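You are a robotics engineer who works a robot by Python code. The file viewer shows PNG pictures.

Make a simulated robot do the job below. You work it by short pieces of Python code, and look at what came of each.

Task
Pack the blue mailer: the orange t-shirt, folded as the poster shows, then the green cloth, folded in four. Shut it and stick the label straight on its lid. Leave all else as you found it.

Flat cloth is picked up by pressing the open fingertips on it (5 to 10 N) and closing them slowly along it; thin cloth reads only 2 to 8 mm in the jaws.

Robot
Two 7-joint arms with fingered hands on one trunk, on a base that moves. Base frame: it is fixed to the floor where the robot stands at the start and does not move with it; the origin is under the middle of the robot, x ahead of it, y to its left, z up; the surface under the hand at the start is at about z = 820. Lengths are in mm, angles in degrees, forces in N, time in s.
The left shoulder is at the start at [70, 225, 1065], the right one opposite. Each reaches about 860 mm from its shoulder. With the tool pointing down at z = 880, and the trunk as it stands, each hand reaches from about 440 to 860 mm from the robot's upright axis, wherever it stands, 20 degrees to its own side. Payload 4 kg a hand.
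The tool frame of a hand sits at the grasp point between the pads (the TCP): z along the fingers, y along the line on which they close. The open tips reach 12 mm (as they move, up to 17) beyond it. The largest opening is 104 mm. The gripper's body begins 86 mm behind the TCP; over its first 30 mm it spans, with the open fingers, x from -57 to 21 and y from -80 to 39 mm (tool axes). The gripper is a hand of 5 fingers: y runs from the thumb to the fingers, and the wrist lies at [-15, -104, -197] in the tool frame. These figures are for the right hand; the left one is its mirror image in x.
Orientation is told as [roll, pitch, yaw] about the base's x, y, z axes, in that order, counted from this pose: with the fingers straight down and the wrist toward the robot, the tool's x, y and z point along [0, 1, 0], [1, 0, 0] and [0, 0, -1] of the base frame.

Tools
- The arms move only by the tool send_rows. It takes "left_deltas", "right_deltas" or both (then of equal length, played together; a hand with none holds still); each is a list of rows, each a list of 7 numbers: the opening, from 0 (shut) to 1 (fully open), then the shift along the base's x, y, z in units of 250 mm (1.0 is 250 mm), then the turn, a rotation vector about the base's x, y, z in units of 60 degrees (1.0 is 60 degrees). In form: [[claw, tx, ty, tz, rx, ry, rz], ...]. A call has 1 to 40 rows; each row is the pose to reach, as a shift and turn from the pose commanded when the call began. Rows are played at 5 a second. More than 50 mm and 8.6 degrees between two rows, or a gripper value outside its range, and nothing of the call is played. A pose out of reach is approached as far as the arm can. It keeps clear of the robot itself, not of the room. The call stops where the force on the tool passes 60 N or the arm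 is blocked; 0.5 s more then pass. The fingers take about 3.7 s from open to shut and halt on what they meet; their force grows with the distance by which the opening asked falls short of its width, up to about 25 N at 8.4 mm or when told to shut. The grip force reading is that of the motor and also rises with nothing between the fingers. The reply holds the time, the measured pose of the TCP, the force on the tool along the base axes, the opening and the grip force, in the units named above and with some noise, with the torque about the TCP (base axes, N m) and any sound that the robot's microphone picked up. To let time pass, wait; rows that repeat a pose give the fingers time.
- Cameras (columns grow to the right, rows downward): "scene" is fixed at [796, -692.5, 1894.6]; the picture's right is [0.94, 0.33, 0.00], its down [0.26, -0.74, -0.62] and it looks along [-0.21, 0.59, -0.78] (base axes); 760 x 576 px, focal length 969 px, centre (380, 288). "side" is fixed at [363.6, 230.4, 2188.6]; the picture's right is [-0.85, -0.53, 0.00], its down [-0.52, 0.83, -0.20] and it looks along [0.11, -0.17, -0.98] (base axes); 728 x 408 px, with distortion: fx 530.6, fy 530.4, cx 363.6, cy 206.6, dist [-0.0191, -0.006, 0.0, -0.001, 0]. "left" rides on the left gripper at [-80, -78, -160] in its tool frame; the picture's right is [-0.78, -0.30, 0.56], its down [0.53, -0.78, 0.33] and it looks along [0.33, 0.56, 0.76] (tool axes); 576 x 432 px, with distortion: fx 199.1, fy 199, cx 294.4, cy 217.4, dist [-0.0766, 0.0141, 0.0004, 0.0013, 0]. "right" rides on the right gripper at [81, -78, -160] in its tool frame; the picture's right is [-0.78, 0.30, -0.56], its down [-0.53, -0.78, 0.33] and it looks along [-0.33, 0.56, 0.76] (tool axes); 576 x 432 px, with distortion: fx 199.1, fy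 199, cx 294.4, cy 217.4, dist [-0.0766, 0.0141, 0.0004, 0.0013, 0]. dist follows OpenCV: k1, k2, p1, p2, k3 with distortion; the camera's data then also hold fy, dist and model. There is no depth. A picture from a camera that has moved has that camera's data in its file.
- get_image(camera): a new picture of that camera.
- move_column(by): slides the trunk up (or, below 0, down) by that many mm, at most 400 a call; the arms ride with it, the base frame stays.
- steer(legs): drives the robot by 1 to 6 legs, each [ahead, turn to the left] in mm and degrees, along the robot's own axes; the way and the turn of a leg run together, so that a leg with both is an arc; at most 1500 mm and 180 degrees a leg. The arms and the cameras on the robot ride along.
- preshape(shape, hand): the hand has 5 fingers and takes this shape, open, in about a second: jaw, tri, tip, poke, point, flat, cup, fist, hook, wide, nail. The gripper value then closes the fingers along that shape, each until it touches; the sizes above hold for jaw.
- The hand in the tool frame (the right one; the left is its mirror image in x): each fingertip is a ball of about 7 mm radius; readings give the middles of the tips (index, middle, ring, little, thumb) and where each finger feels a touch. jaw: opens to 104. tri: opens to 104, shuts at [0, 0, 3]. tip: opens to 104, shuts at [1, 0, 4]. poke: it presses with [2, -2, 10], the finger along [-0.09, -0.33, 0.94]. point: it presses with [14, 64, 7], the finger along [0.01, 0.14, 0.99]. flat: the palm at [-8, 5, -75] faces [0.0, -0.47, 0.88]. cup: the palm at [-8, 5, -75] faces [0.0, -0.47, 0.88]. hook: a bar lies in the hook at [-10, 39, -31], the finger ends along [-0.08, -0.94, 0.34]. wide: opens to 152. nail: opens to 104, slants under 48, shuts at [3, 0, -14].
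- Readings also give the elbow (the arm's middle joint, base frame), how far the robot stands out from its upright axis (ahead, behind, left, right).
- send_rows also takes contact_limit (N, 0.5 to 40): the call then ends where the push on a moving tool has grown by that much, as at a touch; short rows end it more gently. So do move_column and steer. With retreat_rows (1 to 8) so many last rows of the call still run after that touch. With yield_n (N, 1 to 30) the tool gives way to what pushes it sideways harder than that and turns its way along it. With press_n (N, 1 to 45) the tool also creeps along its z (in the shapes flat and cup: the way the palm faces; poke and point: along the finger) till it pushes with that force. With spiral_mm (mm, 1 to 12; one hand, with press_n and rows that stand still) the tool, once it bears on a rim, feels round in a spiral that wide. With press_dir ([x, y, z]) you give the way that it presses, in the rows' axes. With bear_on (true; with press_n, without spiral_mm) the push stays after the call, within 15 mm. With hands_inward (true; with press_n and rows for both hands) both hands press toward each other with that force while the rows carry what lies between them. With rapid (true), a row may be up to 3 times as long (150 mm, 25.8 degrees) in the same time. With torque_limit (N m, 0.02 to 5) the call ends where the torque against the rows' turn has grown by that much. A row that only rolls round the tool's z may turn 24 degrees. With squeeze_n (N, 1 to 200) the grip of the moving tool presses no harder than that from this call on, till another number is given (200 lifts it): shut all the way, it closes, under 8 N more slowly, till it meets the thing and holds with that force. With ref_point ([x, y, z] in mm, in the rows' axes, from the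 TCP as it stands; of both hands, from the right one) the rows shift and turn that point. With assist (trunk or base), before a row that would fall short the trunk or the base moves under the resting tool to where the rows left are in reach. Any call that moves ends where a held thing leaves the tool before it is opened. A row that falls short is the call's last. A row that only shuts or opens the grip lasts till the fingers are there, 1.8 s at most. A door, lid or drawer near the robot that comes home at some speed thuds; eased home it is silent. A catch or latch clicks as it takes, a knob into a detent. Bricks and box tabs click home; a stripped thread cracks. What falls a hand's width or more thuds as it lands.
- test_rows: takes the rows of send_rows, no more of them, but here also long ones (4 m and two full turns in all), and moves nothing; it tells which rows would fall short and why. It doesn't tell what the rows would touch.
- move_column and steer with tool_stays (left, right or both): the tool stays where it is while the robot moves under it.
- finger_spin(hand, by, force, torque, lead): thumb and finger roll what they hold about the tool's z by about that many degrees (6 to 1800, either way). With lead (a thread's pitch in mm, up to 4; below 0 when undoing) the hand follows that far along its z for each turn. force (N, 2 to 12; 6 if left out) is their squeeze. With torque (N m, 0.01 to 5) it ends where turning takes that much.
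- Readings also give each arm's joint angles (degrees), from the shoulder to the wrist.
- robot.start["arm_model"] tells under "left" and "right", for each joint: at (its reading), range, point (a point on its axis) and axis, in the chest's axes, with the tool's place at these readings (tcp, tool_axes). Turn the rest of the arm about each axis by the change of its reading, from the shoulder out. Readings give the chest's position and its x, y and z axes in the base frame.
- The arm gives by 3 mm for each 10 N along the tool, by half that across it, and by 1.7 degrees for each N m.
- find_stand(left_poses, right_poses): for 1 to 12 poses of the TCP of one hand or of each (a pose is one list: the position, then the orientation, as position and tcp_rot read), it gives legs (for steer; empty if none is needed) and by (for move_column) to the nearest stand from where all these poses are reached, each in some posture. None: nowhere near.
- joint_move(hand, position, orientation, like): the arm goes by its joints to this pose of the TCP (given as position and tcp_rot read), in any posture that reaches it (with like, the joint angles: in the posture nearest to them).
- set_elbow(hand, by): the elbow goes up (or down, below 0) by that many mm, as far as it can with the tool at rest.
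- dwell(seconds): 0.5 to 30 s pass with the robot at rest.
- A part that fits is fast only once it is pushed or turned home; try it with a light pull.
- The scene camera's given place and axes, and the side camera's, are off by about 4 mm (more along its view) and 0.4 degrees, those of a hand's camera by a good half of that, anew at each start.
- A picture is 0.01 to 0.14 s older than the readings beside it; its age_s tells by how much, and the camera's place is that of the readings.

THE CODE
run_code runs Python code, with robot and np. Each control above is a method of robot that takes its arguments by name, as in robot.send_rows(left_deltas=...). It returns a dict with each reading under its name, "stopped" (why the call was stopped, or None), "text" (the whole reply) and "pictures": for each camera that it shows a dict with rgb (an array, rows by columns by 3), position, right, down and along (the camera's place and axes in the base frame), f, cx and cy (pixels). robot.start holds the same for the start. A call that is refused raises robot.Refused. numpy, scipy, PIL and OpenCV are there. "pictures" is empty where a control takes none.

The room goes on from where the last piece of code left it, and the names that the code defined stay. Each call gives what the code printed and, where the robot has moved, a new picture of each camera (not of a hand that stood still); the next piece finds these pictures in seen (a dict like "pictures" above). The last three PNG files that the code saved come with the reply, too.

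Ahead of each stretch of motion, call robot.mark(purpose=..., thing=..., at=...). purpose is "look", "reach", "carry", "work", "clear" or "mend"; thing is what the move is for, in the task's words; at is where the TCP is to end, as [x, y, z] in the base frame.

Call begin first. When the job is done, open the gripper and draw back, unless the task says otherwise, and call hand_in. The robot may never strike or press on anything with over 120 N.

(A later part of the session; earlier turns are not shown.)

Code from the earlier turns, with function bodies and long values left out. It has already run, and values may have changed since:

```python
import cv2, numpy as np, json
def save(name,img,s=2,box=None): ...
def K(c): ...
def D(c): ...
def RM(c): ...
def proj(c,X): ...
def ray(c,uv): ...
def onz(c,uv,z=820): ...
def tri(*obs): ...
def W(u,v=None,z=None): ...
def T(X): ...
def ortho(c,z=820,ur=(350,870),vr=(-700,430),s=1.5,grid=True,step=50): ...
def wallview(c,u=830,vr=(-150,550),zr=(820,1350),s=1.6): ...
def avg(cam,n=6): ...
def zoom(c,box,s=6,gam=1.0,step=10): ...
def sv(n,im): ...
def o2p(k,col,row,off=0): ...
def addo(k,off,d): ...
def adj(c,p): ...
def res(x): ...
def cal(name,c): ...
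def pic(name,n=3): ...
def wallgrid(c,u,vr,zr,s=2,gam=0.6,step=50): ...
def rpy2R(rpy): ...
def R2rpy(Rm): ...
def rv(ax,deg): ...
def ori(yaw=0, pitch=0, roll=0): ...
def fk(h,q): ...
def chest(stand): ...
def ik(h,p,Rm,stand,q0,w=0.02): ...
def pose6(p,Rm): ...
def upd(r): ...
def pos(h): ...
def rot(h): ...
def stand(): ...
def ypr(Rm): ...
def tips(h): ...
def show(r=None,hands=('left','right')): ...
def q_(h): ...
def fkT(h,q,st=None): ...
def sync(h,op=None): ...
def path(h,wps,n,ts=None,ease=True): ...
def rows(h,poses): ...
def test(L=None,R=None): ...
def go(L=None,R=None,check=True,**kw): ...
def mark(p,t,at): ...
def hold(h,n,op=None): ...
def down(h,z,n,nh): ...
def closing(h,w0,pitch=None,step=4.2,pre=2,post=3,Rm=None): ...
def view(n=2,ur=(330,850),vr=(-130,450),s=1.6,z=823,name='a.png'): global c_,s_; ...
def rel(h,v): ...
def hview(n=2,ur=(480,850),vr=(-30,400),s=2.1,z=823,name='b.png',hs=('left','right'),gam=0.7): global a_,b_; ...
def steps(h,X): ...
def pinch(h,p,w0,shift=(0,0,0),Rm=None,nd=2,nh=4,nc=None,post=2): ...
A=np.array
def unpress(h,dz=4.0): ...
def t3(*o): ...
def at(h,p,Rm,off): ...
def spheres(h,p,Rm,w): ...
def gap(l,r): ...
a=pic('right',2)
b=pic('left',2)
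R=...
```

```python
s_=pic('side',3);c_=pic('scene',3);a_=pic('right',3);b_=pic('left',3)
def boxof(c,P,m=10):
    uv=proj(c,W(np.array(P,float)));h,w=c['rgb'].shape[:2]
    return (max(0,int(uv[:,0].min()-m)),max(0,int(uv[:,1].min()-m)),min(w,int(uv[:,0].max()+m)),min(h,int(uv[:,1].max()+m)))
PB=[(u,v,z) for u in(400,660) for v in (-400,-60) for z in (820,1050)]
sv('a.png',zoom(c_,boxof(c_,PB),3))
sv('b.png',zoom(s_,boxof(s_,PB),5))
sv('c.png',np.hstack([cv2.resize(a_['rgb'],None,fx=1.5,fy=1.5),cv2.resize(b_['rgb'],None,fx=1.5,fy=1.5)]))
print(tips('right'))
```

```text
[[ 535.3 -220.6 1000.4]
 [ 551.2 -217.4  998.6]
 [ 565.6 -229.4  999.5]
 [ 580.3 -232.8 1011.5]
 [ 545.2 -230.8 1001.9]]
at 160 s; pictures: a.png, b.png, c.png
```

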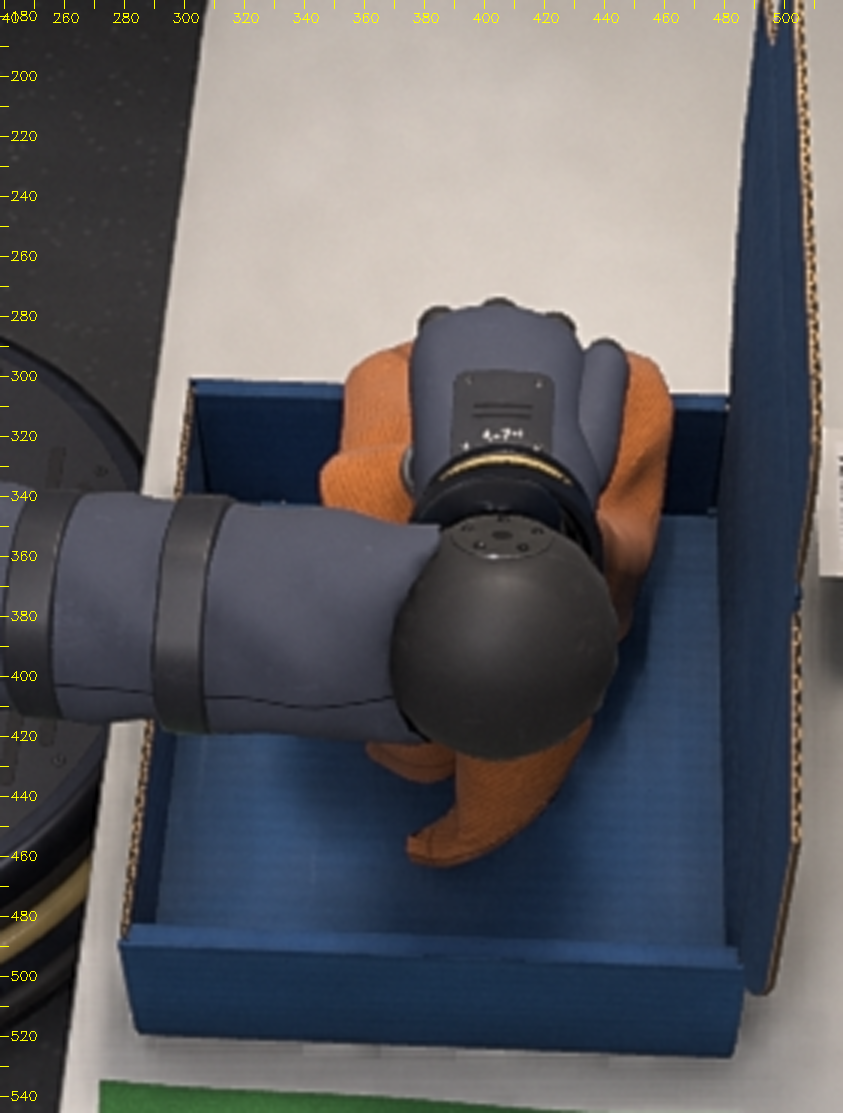

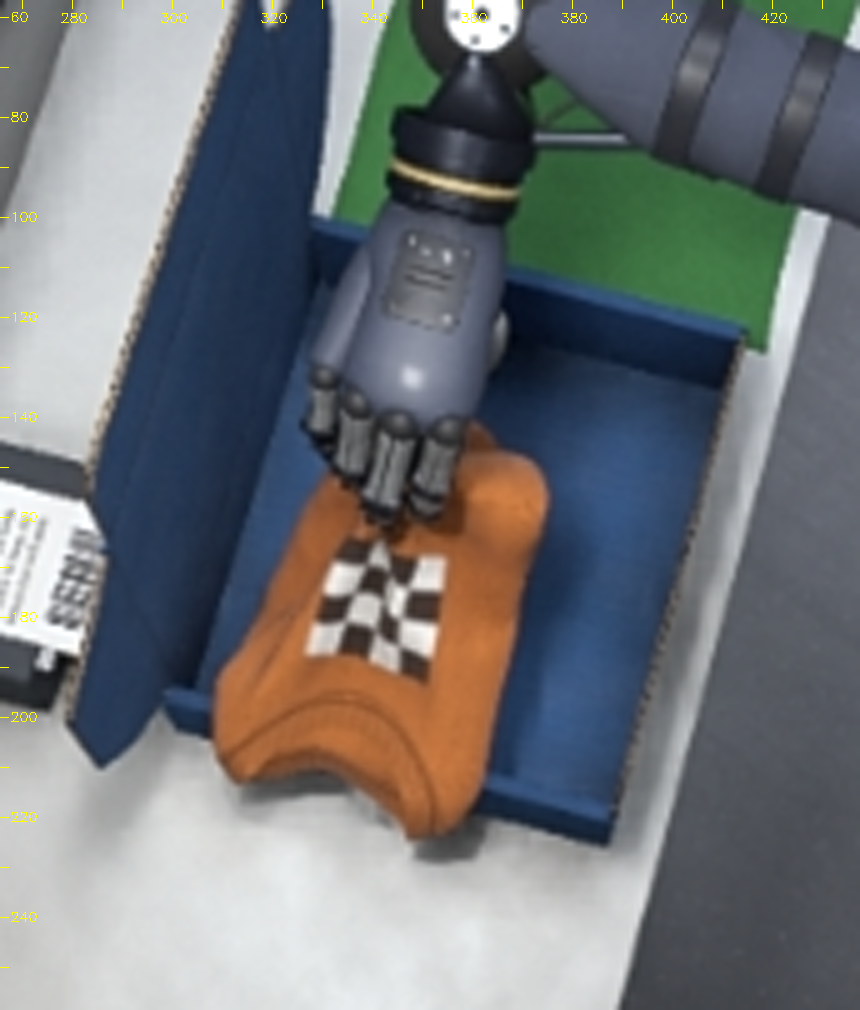

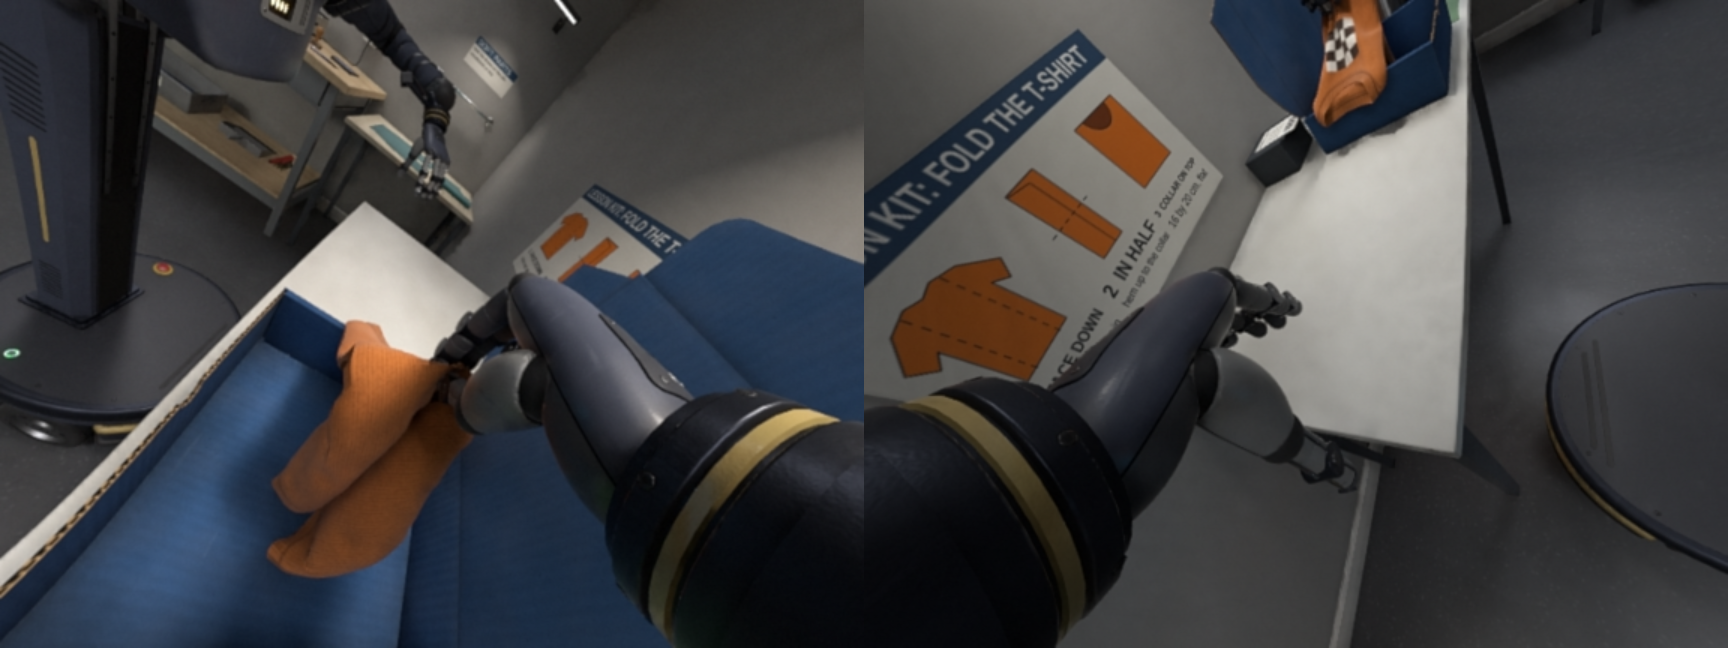

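```python
sv('a.png',zoom(a_,(150,190,350,410),5,0.7))
sv('b.png',zoom(c_,(335,400,450,480),9,0.8))
sv('c.png',zoom(b_,(270,0,410,120),8,0.7))
t3((c_,(375,457)),(a_,(179,368)))
t3((c_,(361,423)),(a_,(183,323)))
t3((c_,(387,463)),(a_,(205,384)))
t3((c_,(383,434)),(a_,(198,342)))
```

```text
[ 517.7 -305.7  828.1] [0.3, 0.3]
[ 498.4 -263.7  838.1] [0.1, 0.1]
[ 538.2 -323.1  856.6] [6.5, 6.5]
[ 526.2 -275.5  832.5] [0.4, 0.4]
at 160 s; pictures: a.png, b.png, c.png
```

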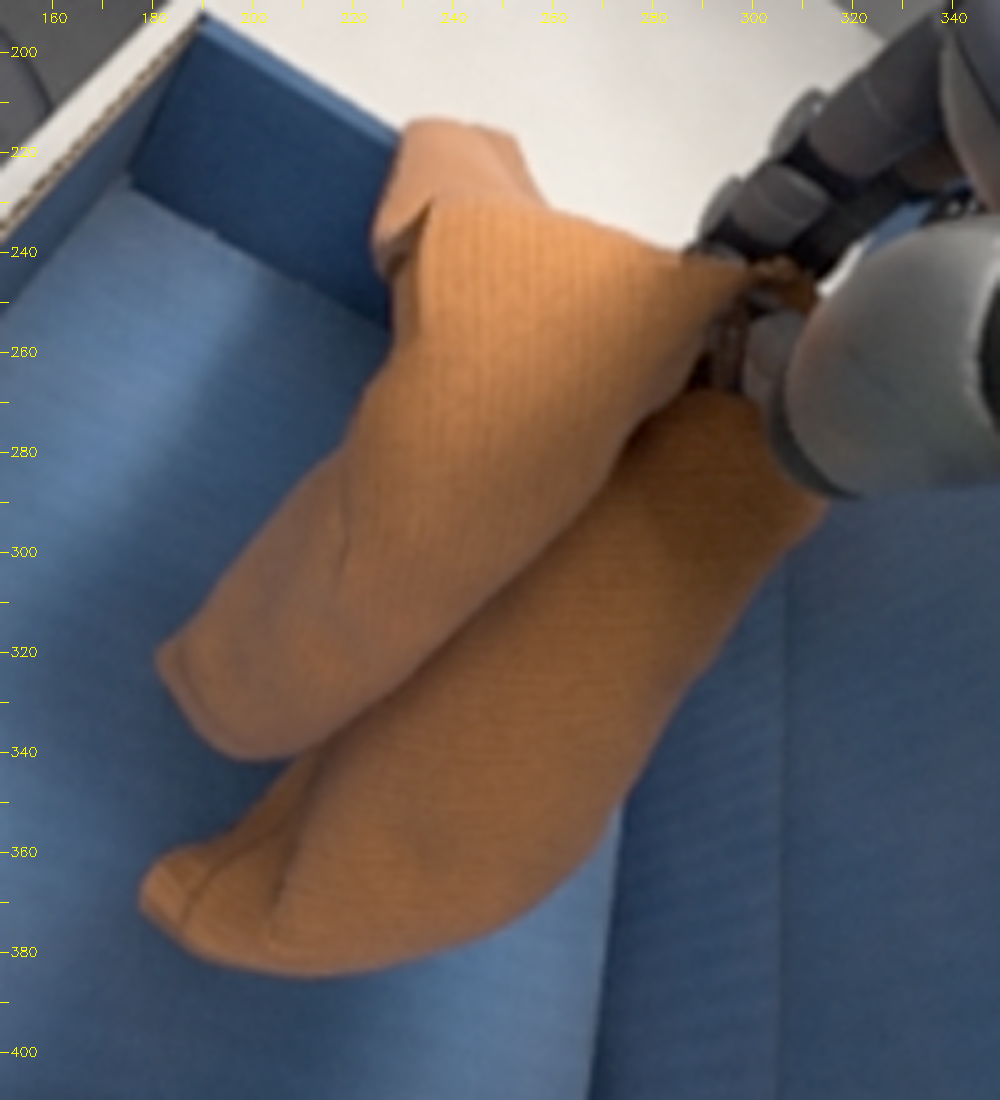

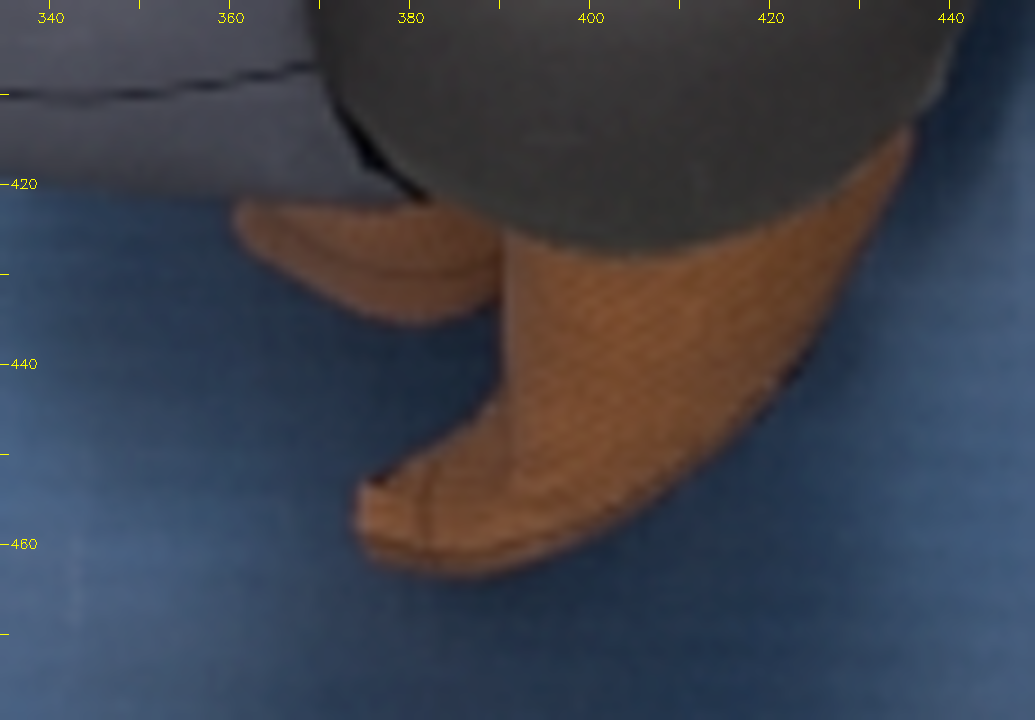

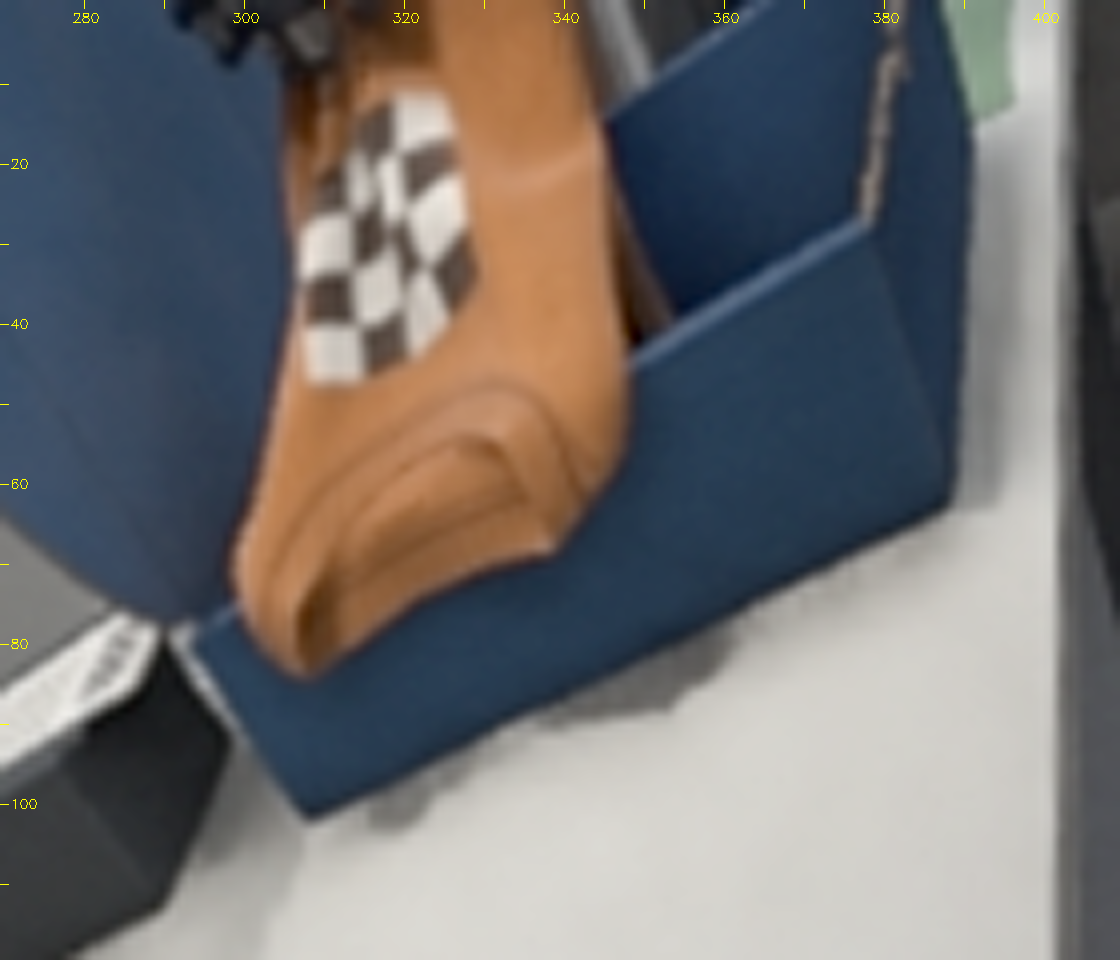

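```python
sync('right',0)
mark('mend','orange t-shirt',(538,190,1030))
X=path('right',[((538,-125,1012),ori(90,22),0),((538,30,1018),ori(90,18),0),((538,190,1030),ori(90,12),0)],18)
print(steps('right',X))
r=go(R=X)
s_=pic('side',2);c_=pic('scene',2);a_=pic('right',2);b_=pic('left',2)
PB=[(u,v,z) for u in(420,660) for v in (40,300) for z in (820,1050)]
sv('a.png',np.hstack([cv2.resize(zoom(c_,boxof(c_,PB),4),(700,900)),cv2.resize(zoom(s_,boxof(s_,PB),5),(850,900))]))
sv('b.png',np.hstack([zoom(a_,(100,150,400,432),2.6,0.7),zoom(b_,(150,0,450,282),2.6,0.7)]))
```

```text
(np.float64(29.9), np.float64(1.1))
test: every row is in reach
t 163.6 stopped: None
  > right joints allow a turn about the tool's z of: [220.0, -150.0]
stand [  63.2  177.4   -0.1 1144.2]
right [ 538.8  190.9 1030.4] ypr [90.1 12.2  0.1] F [-1.4 -1.7 -1.7] w 0.1 g 24.9 elbow [ 408. -227. 1182.] q [ 98.  36. -90. 102. 122. -49. -33.]
at 166 s; pictures: scene, right, side, a.png, b.png
```

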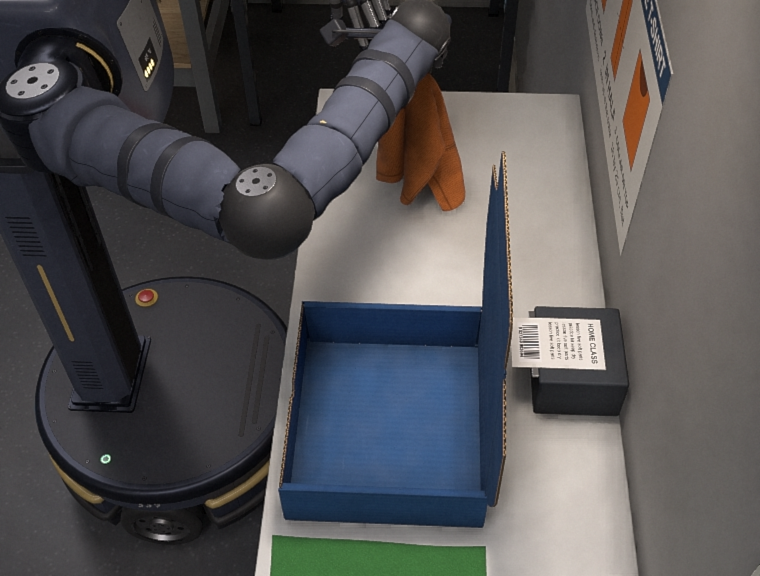

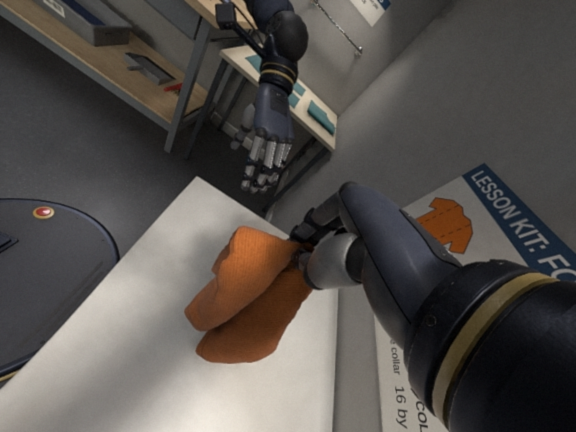

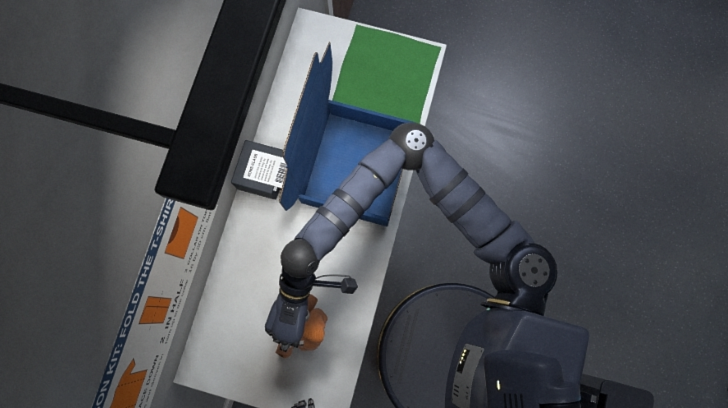

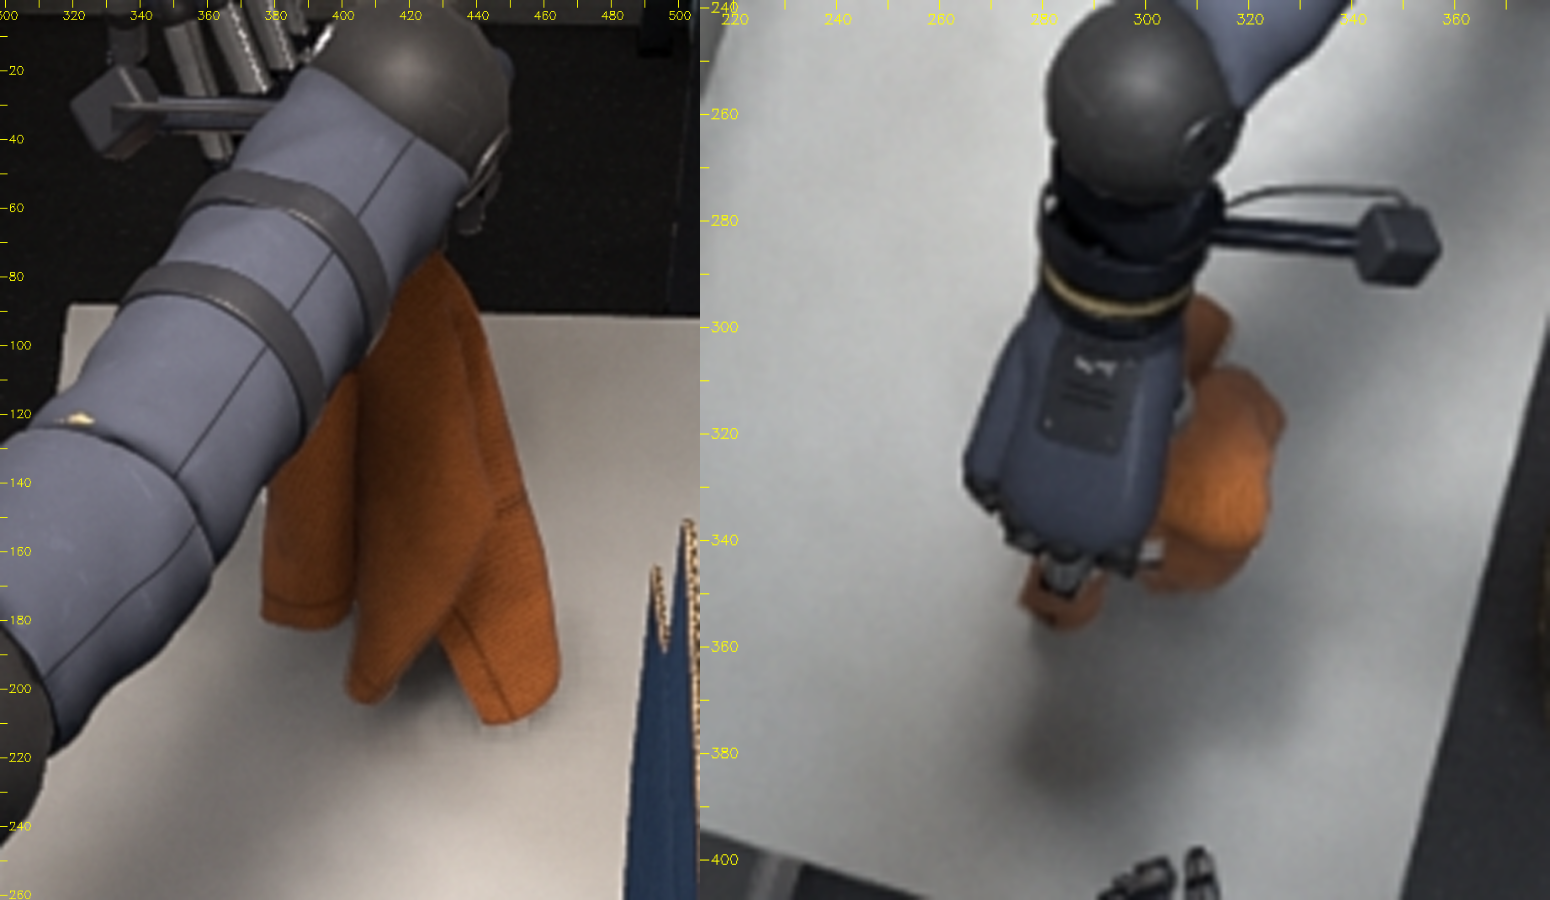

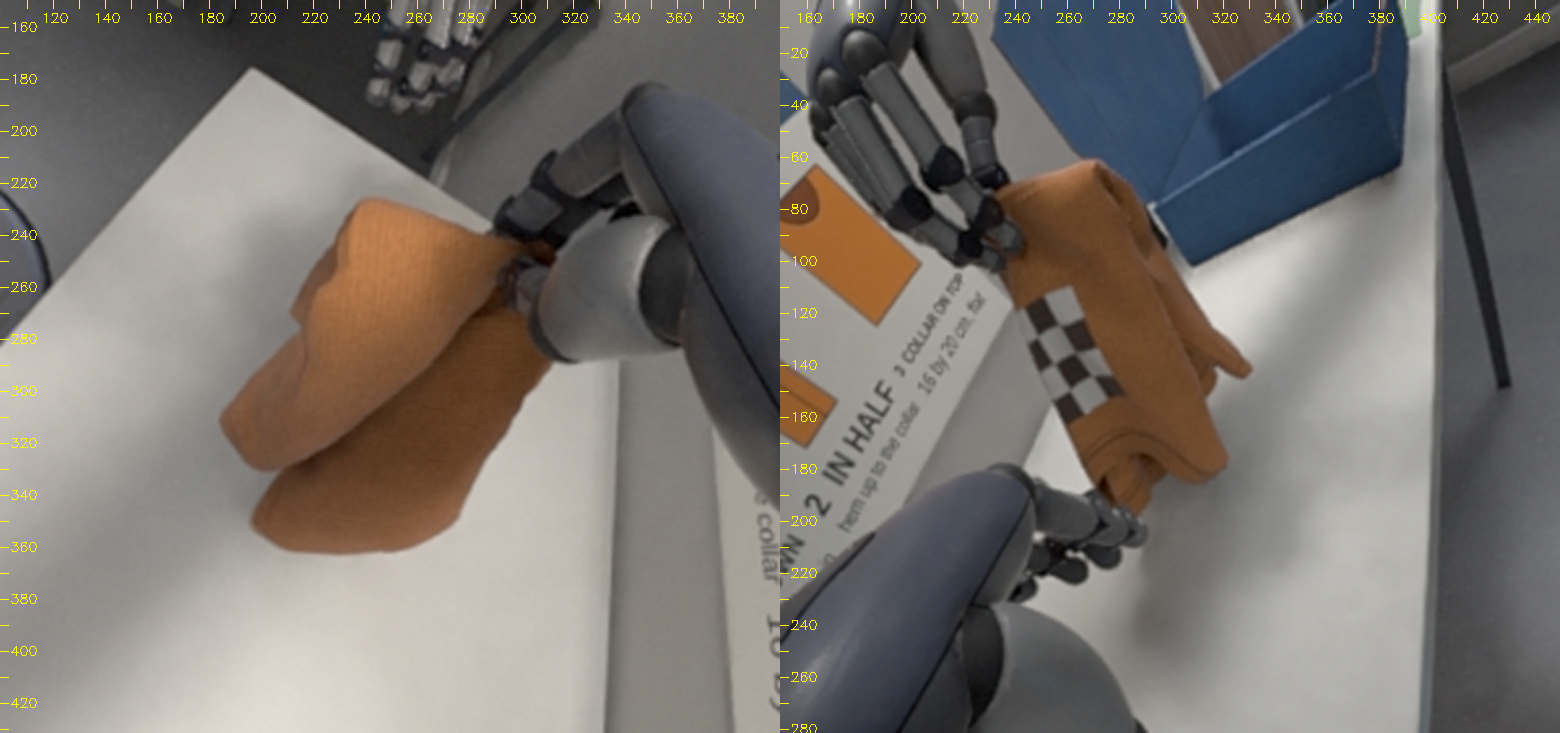

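```python
s_=pic('side',4);c_=pic('scene',4);a_=pic('right',4);b_=pic('left',4)
sv('a.png',zoom(c_,(365,65,480,220),7,0.6))
sv('b.png',zoom(b_,(215,50,345,210),7,0.6))
sv('c.png',zoom(a_,(170,215,330,375),6,0.6))
t3((c_,(403,198)),(a_,(197,349)))
t3((c_,(376,178)),(a_,(185,311)))
t3((c_,(376,178)),(b_,(331,141)))
t3((s_,(322,339)),(b_,(270,62)))
t3((s_,(322,339)),(a_,(238,227)))
t3((s_,(282,356)),(c_,(447,210)))
```

```text
[536.6 112.6 853.4] [2.4, 2.4]
[497.1 146.6 861. ] [0.1, 0.1]
[496.5 146.1 861.1] [0.7, 0.7]
[ 482.4  187.3 1028.5] [2.5, 2.5]
[ 483.8  189.  1024.5] [1.0, 1.0]
[608.  286.9 645.8] [4.3, 4.3]
at 166 s; pictures: a.png, b.png, c.png
```

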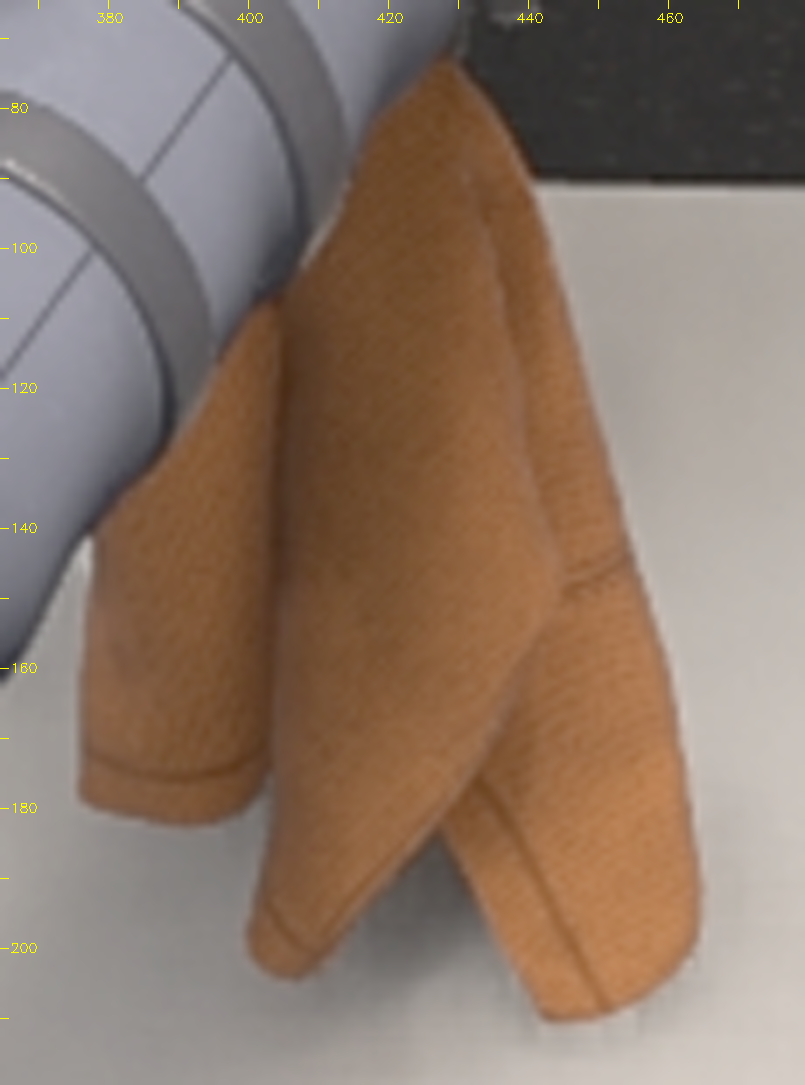

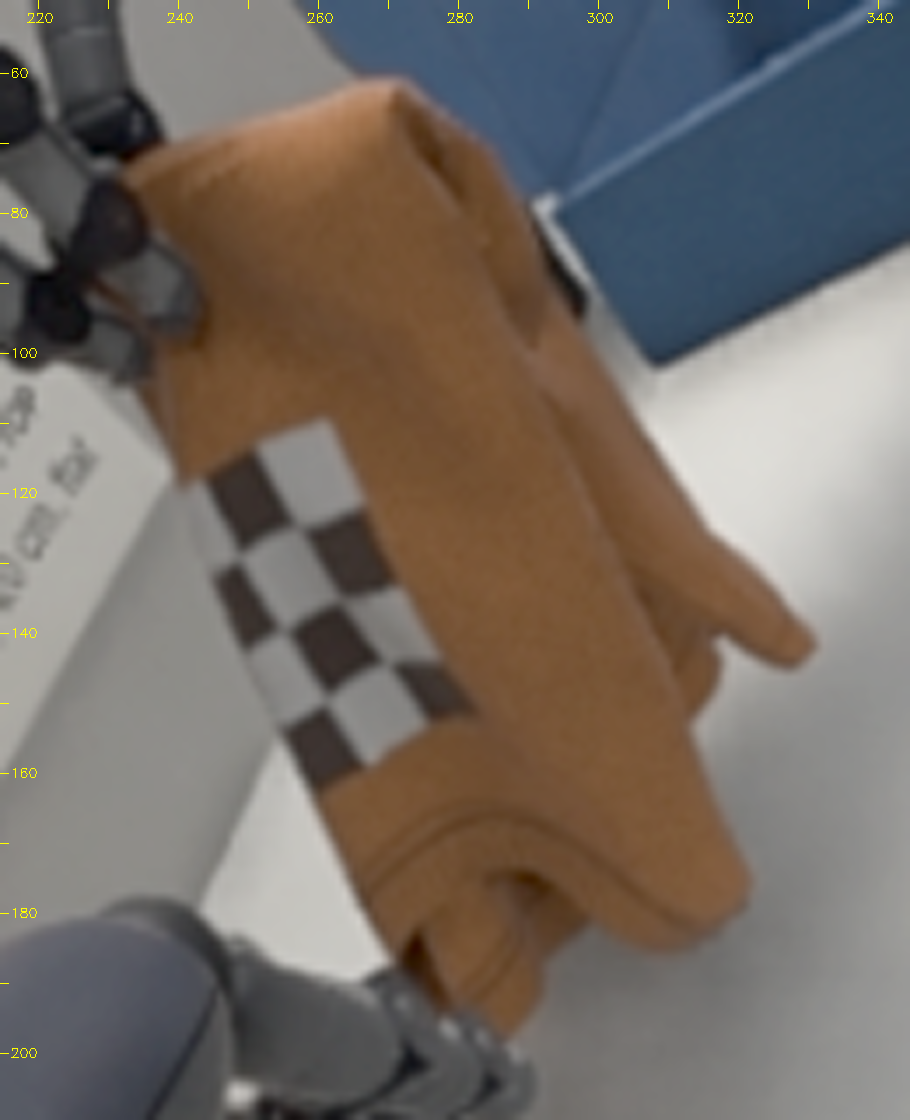

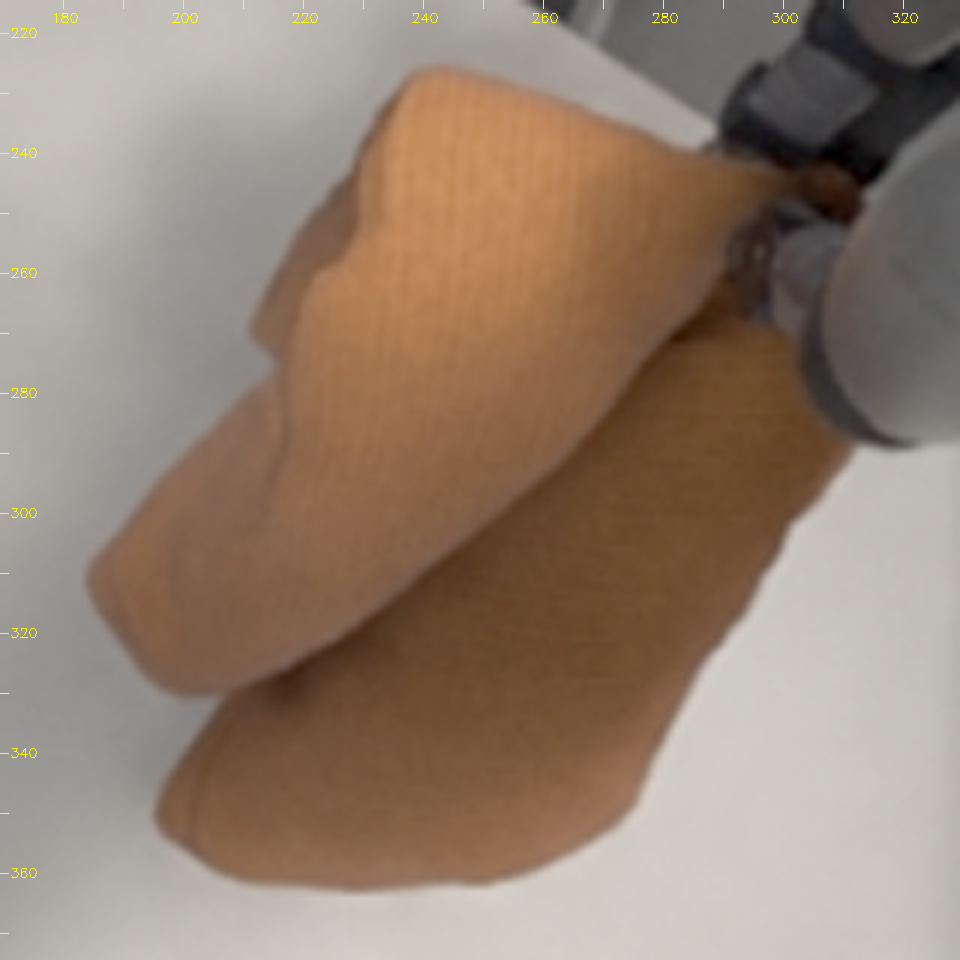

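```python
for z in (820,835,850,870,900): print(z,T(onz(c_,(447,210),z)))
am=robot.start['arm_model']['right']
print([j['range'] for j in am['joints']] if 'joints' in am else am)
for yw in (150,165,180):
  for pt in (-10,-25):
    X=path('right',[((610,160,1040),ori((90+yw)/2,(12+pt)/2),0),((690,110,1035),ori(yw,pt),0)],14)
    X+=[(A([690,110,1035.])+(A([470,110,855.])-A([690,110,1035.]))*i/12,ori(yw,pt),0) for i in range(1,13)]
    print(yw,pt,steps('right',X)); test(None,X)
```

```text
820 [[605.4 123.4 820. ]]
835 [[604.8 109.3 835. ]]
850 [[604.2  95.1 850. ]]
870 [[603.4  76.2 870. ]]
900 [[602.2  47.9 900. ]]
{'at': [97.86, 22.53, -68.71, 99.35, -115.51, 102.39, -111.08], 'range': [[-66.0, 170.0], [-23.0, 147.0], [-147.0, 147.0], [2.0, 144.0], [-164.0, 164.0], [-115.0, 115.0], [-172.0, 172.0]], 'point': [[69.8, -155.1, 0.1], [69.8, -225.1, 0.0], [160.4, -263.1, 12.6], [377.9, -334.4, 50.0], [411.9, -248.7, 91.8], [443.8, -56.6, 172.4], [476.9, -56.6, 128.5]], 'axis': [[0.0, -1.0, -0.0001], [0.137, 0.0001, -0.9906], [0.915, -0.3831, 0.1265], [-0.2654, -0.3356, 0.9038], [0.1512, 0.9114, 0.3828], [-0.745, 0.3596, -0.5618], [0.6021, -0.0001, -0.7984]], 'slides': [False, False, False, False, False, False, False], 'tcp': [548.3, -41.6, -24.8], 'tool_axes': [[0.0, 1.0, -0.0001], [1.0, 0.0, 0.0004], [0.0004, -0.0001, -1.0]]}
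150 -10 (np.float64(23.7), np.float64(5.8))
test: right hand would fall short: row 14 (row 14: joint 6 at its end (1 is at the shoulder); short by 8.0 mm and 2.0 degrees; another posture of the arm reaches the last pose; with assist the robot looks for a place from which the rows are in reach)
150 -25 (np.float64(23.7), np.float64(6.4))
test: every row is in reach
165 -10 (np.float64(23.7), np.float64(7.1))
test: right hand would fall short: row 12, 13, 14 (row 12: joint 6 at its end (1 is at the shoulder); short by 5.0 mm and 2.0 degrees; another posture of the arm reaches the last pose; with assist the robot looks for a place from which the rows are in reach)
165 -25 (np.float64(23.7), np.float64(7.6))
test: every row is in reach
180 -10 (np.float64(23.7), np.float64(8.4))
test: right hand would fall short: row 11, 12, 13, 14 (row 11: joint 5, 6 at its end (1 is at the shoulder); short by 6.0 mm and 3.0 degrees; another posture of the arm reaches the last pose; with assist the robot looks for a place from which the rows are in reach)
180 -25 (np.float64(23.7), np.float64(8.8))
test: every row is in reach
at 166 s; pictures: scene, side
```

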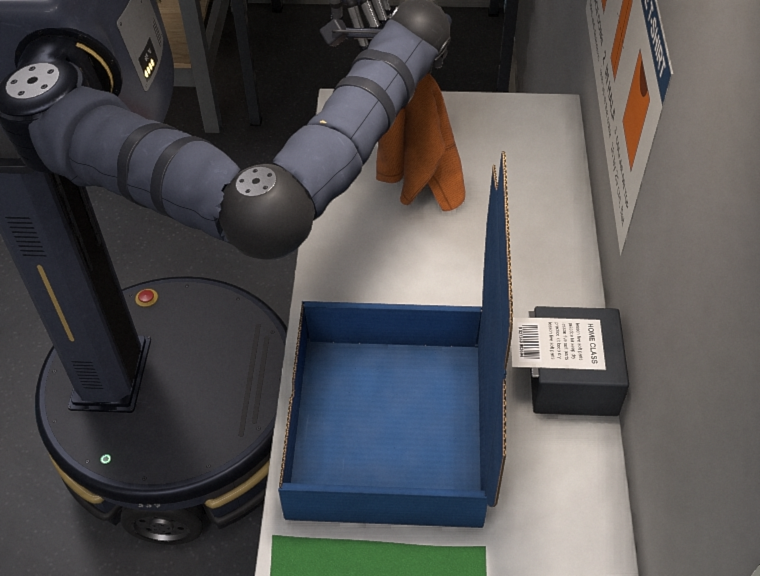

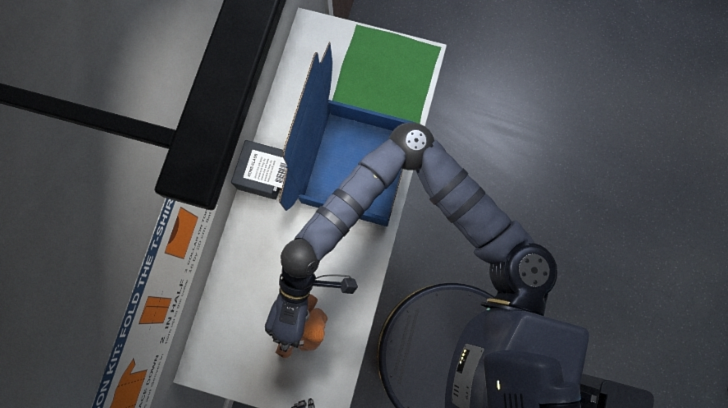

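```python
mark('mend','orange t-shirt',(480,100,862))
X=path('right',[((625,150,1052),ori(130,-7),0),((700,105,1045),ori(175,-26),0),((665,100,1005),ori(178,-26),0),((585,100,925),ori(178,-25),0),((480,100,864),ori(178,-20),0)],32,ts=[7,15,19,25,32],ease=False)
print(steps('right',X))
q=q_('right')
for p,Rm,_ in X[::4]:
    q,e,pts=ik('right',p,Rm,stand(),q); print(np.round(p),round(e,1),np.round(pts[3]),np.round(pts[5]))
r=go(R=X)
view(2,(380,830),(-130,330),1.8,835)
hview(2,(400,760),(-60,260),2.4,835)
```

```text
(np.float64(20.1), np.float64(6.3))
[ 552.  184. 1035.] 0.0 [ 417. -213. 1182.] [ 577.   51. 1213.]
[ 602.  161. 1050.] 0.0 [ 446. -140. 1198.] [ 659.   80. 1250.]
[ 649.  137. 1052.] 0.0 [ 455.  -73. 1213.] [ 704.  106. 1266.]
[ 692.  112. 1048.] 0.0 [ 455.  -40. 1220.] [ 719.  114. 1270.]
[ 688.  102. 1030.] 0.0 [ 454.  -75. 1219.] [ 696.  116. 1253.]
[641. 100. 979.] 0.0 [ 450. -123. 1199.] [ 650.  115. 1202.]
[585. 100. 925.] 0.0 [ 444. -154. 1177.] [ 597.  115. 1148.]
[527. 100. 886.] 0.0 [ 439. -172. 1159.] [ 549.  114. 1108.]
test: every row is in reach
t 173.0 stopped: None
  > right joints allow a turn about the tool's z of: [190.0, -140.0]
stand [  62.9  176.5   -0.1 1145.8]
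right [480.5  99.6 864.7] ypr [178.  -19.9  -0.2] F [ 0.8 -1.1 -3. ] w 0.0 g 24.9 elbow [ 435. -182. 1146.] q [  91.   27. -102.  106.  105.  -82. -102.]
at 174 s; pictures: scene, right, side, a.png, b.png
```

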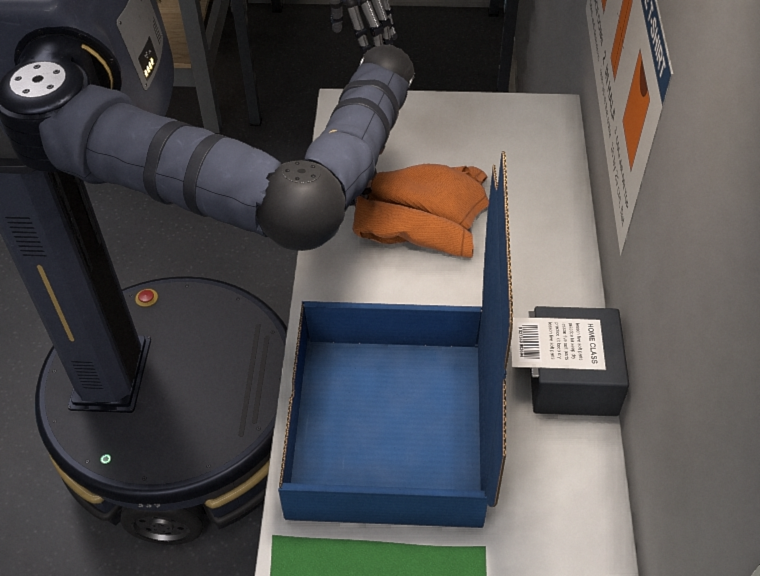

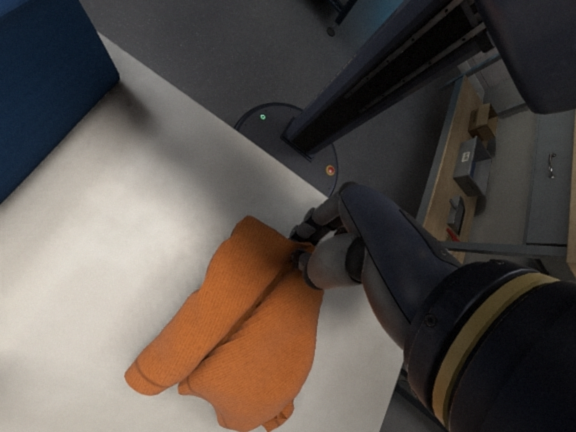

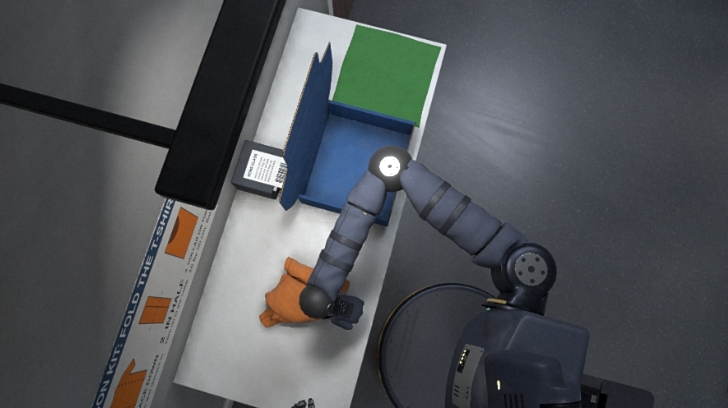

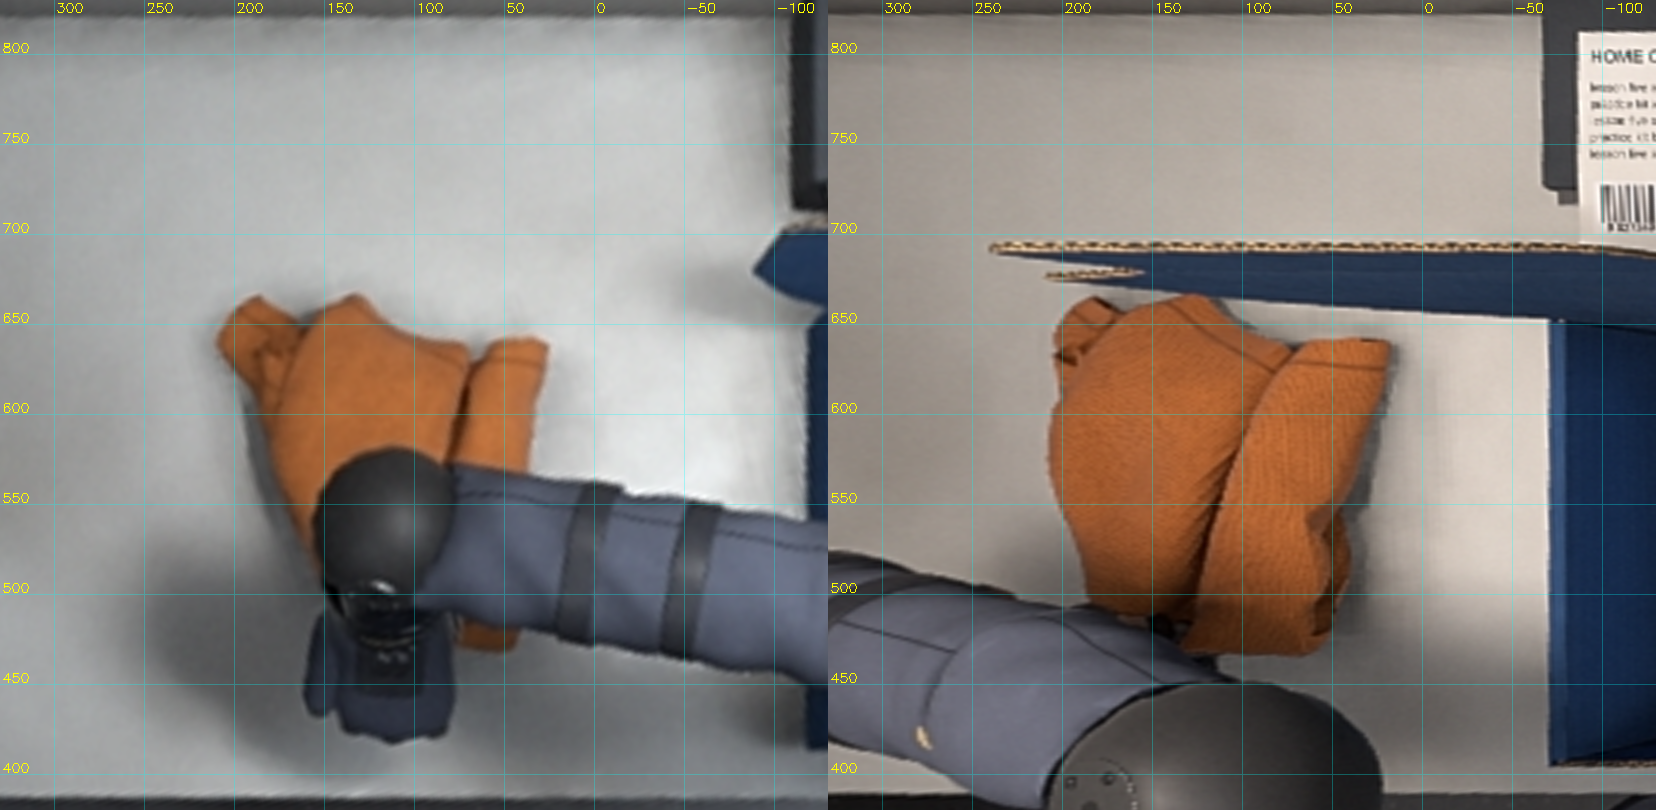

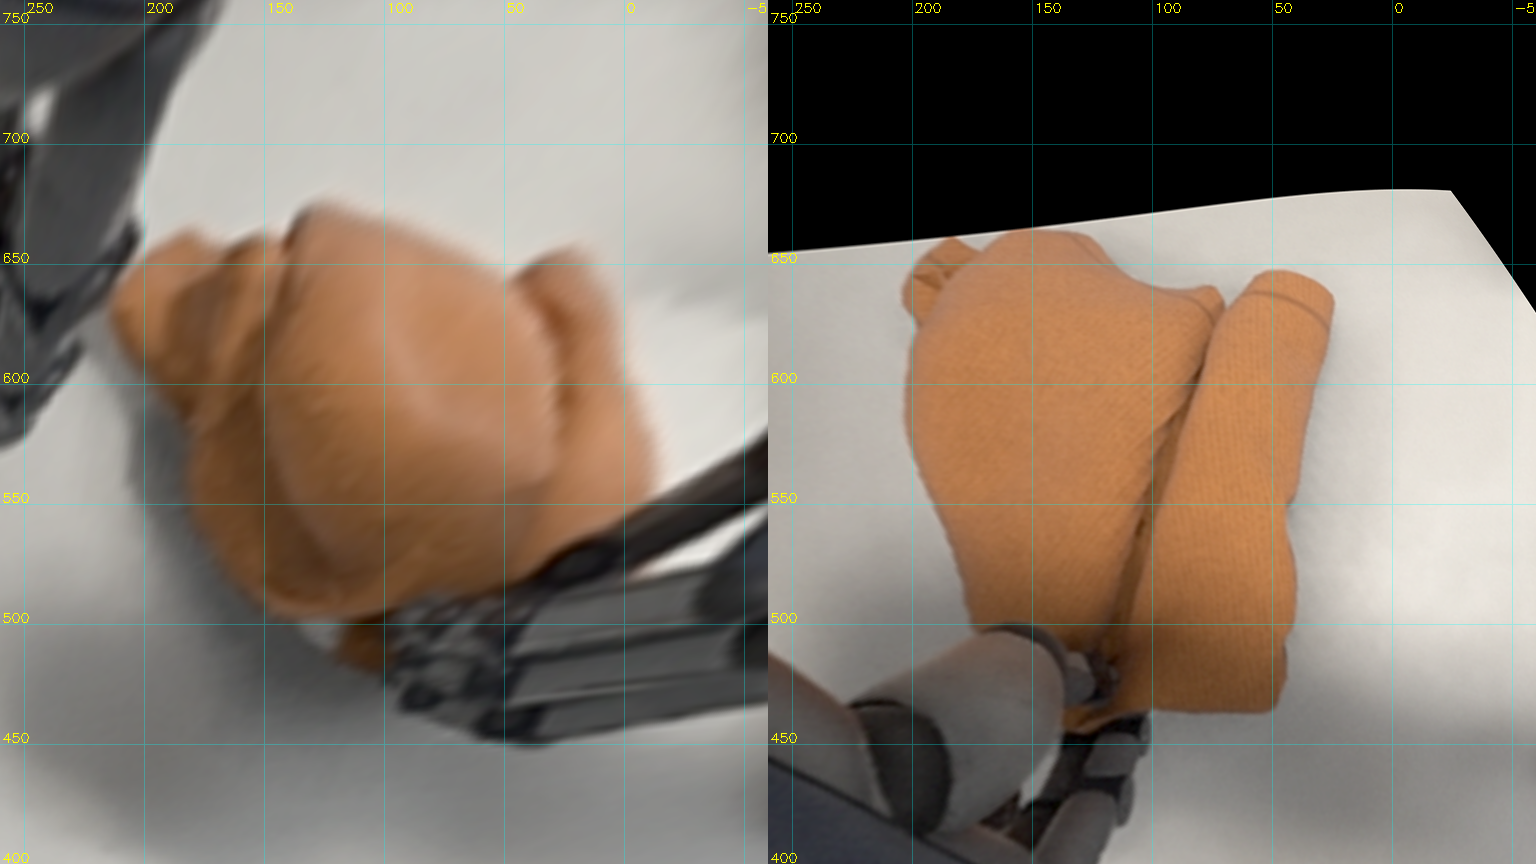

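```python
s_=pic('side',4);c_=pic('scene',4);a_=pic('right',4);b_=pic('left',4)
sv('a.png',zoom(c_,(345,150,500,265),8,0.7))
PB=[(u,v,z) for u in(460,670) for v in (20,215) for z in (820,880)]
print(boxof(b_,PB))
sv('b.png',zoom(b_,boxof(b_,PB,5),8,0.7))
sv('c.png',zoom(a_,(115,205,335,432),5,0.7))
```

```text
(240, 73, 374, 206)
at 174 s; pictures: a.png, b.png, c.png
```

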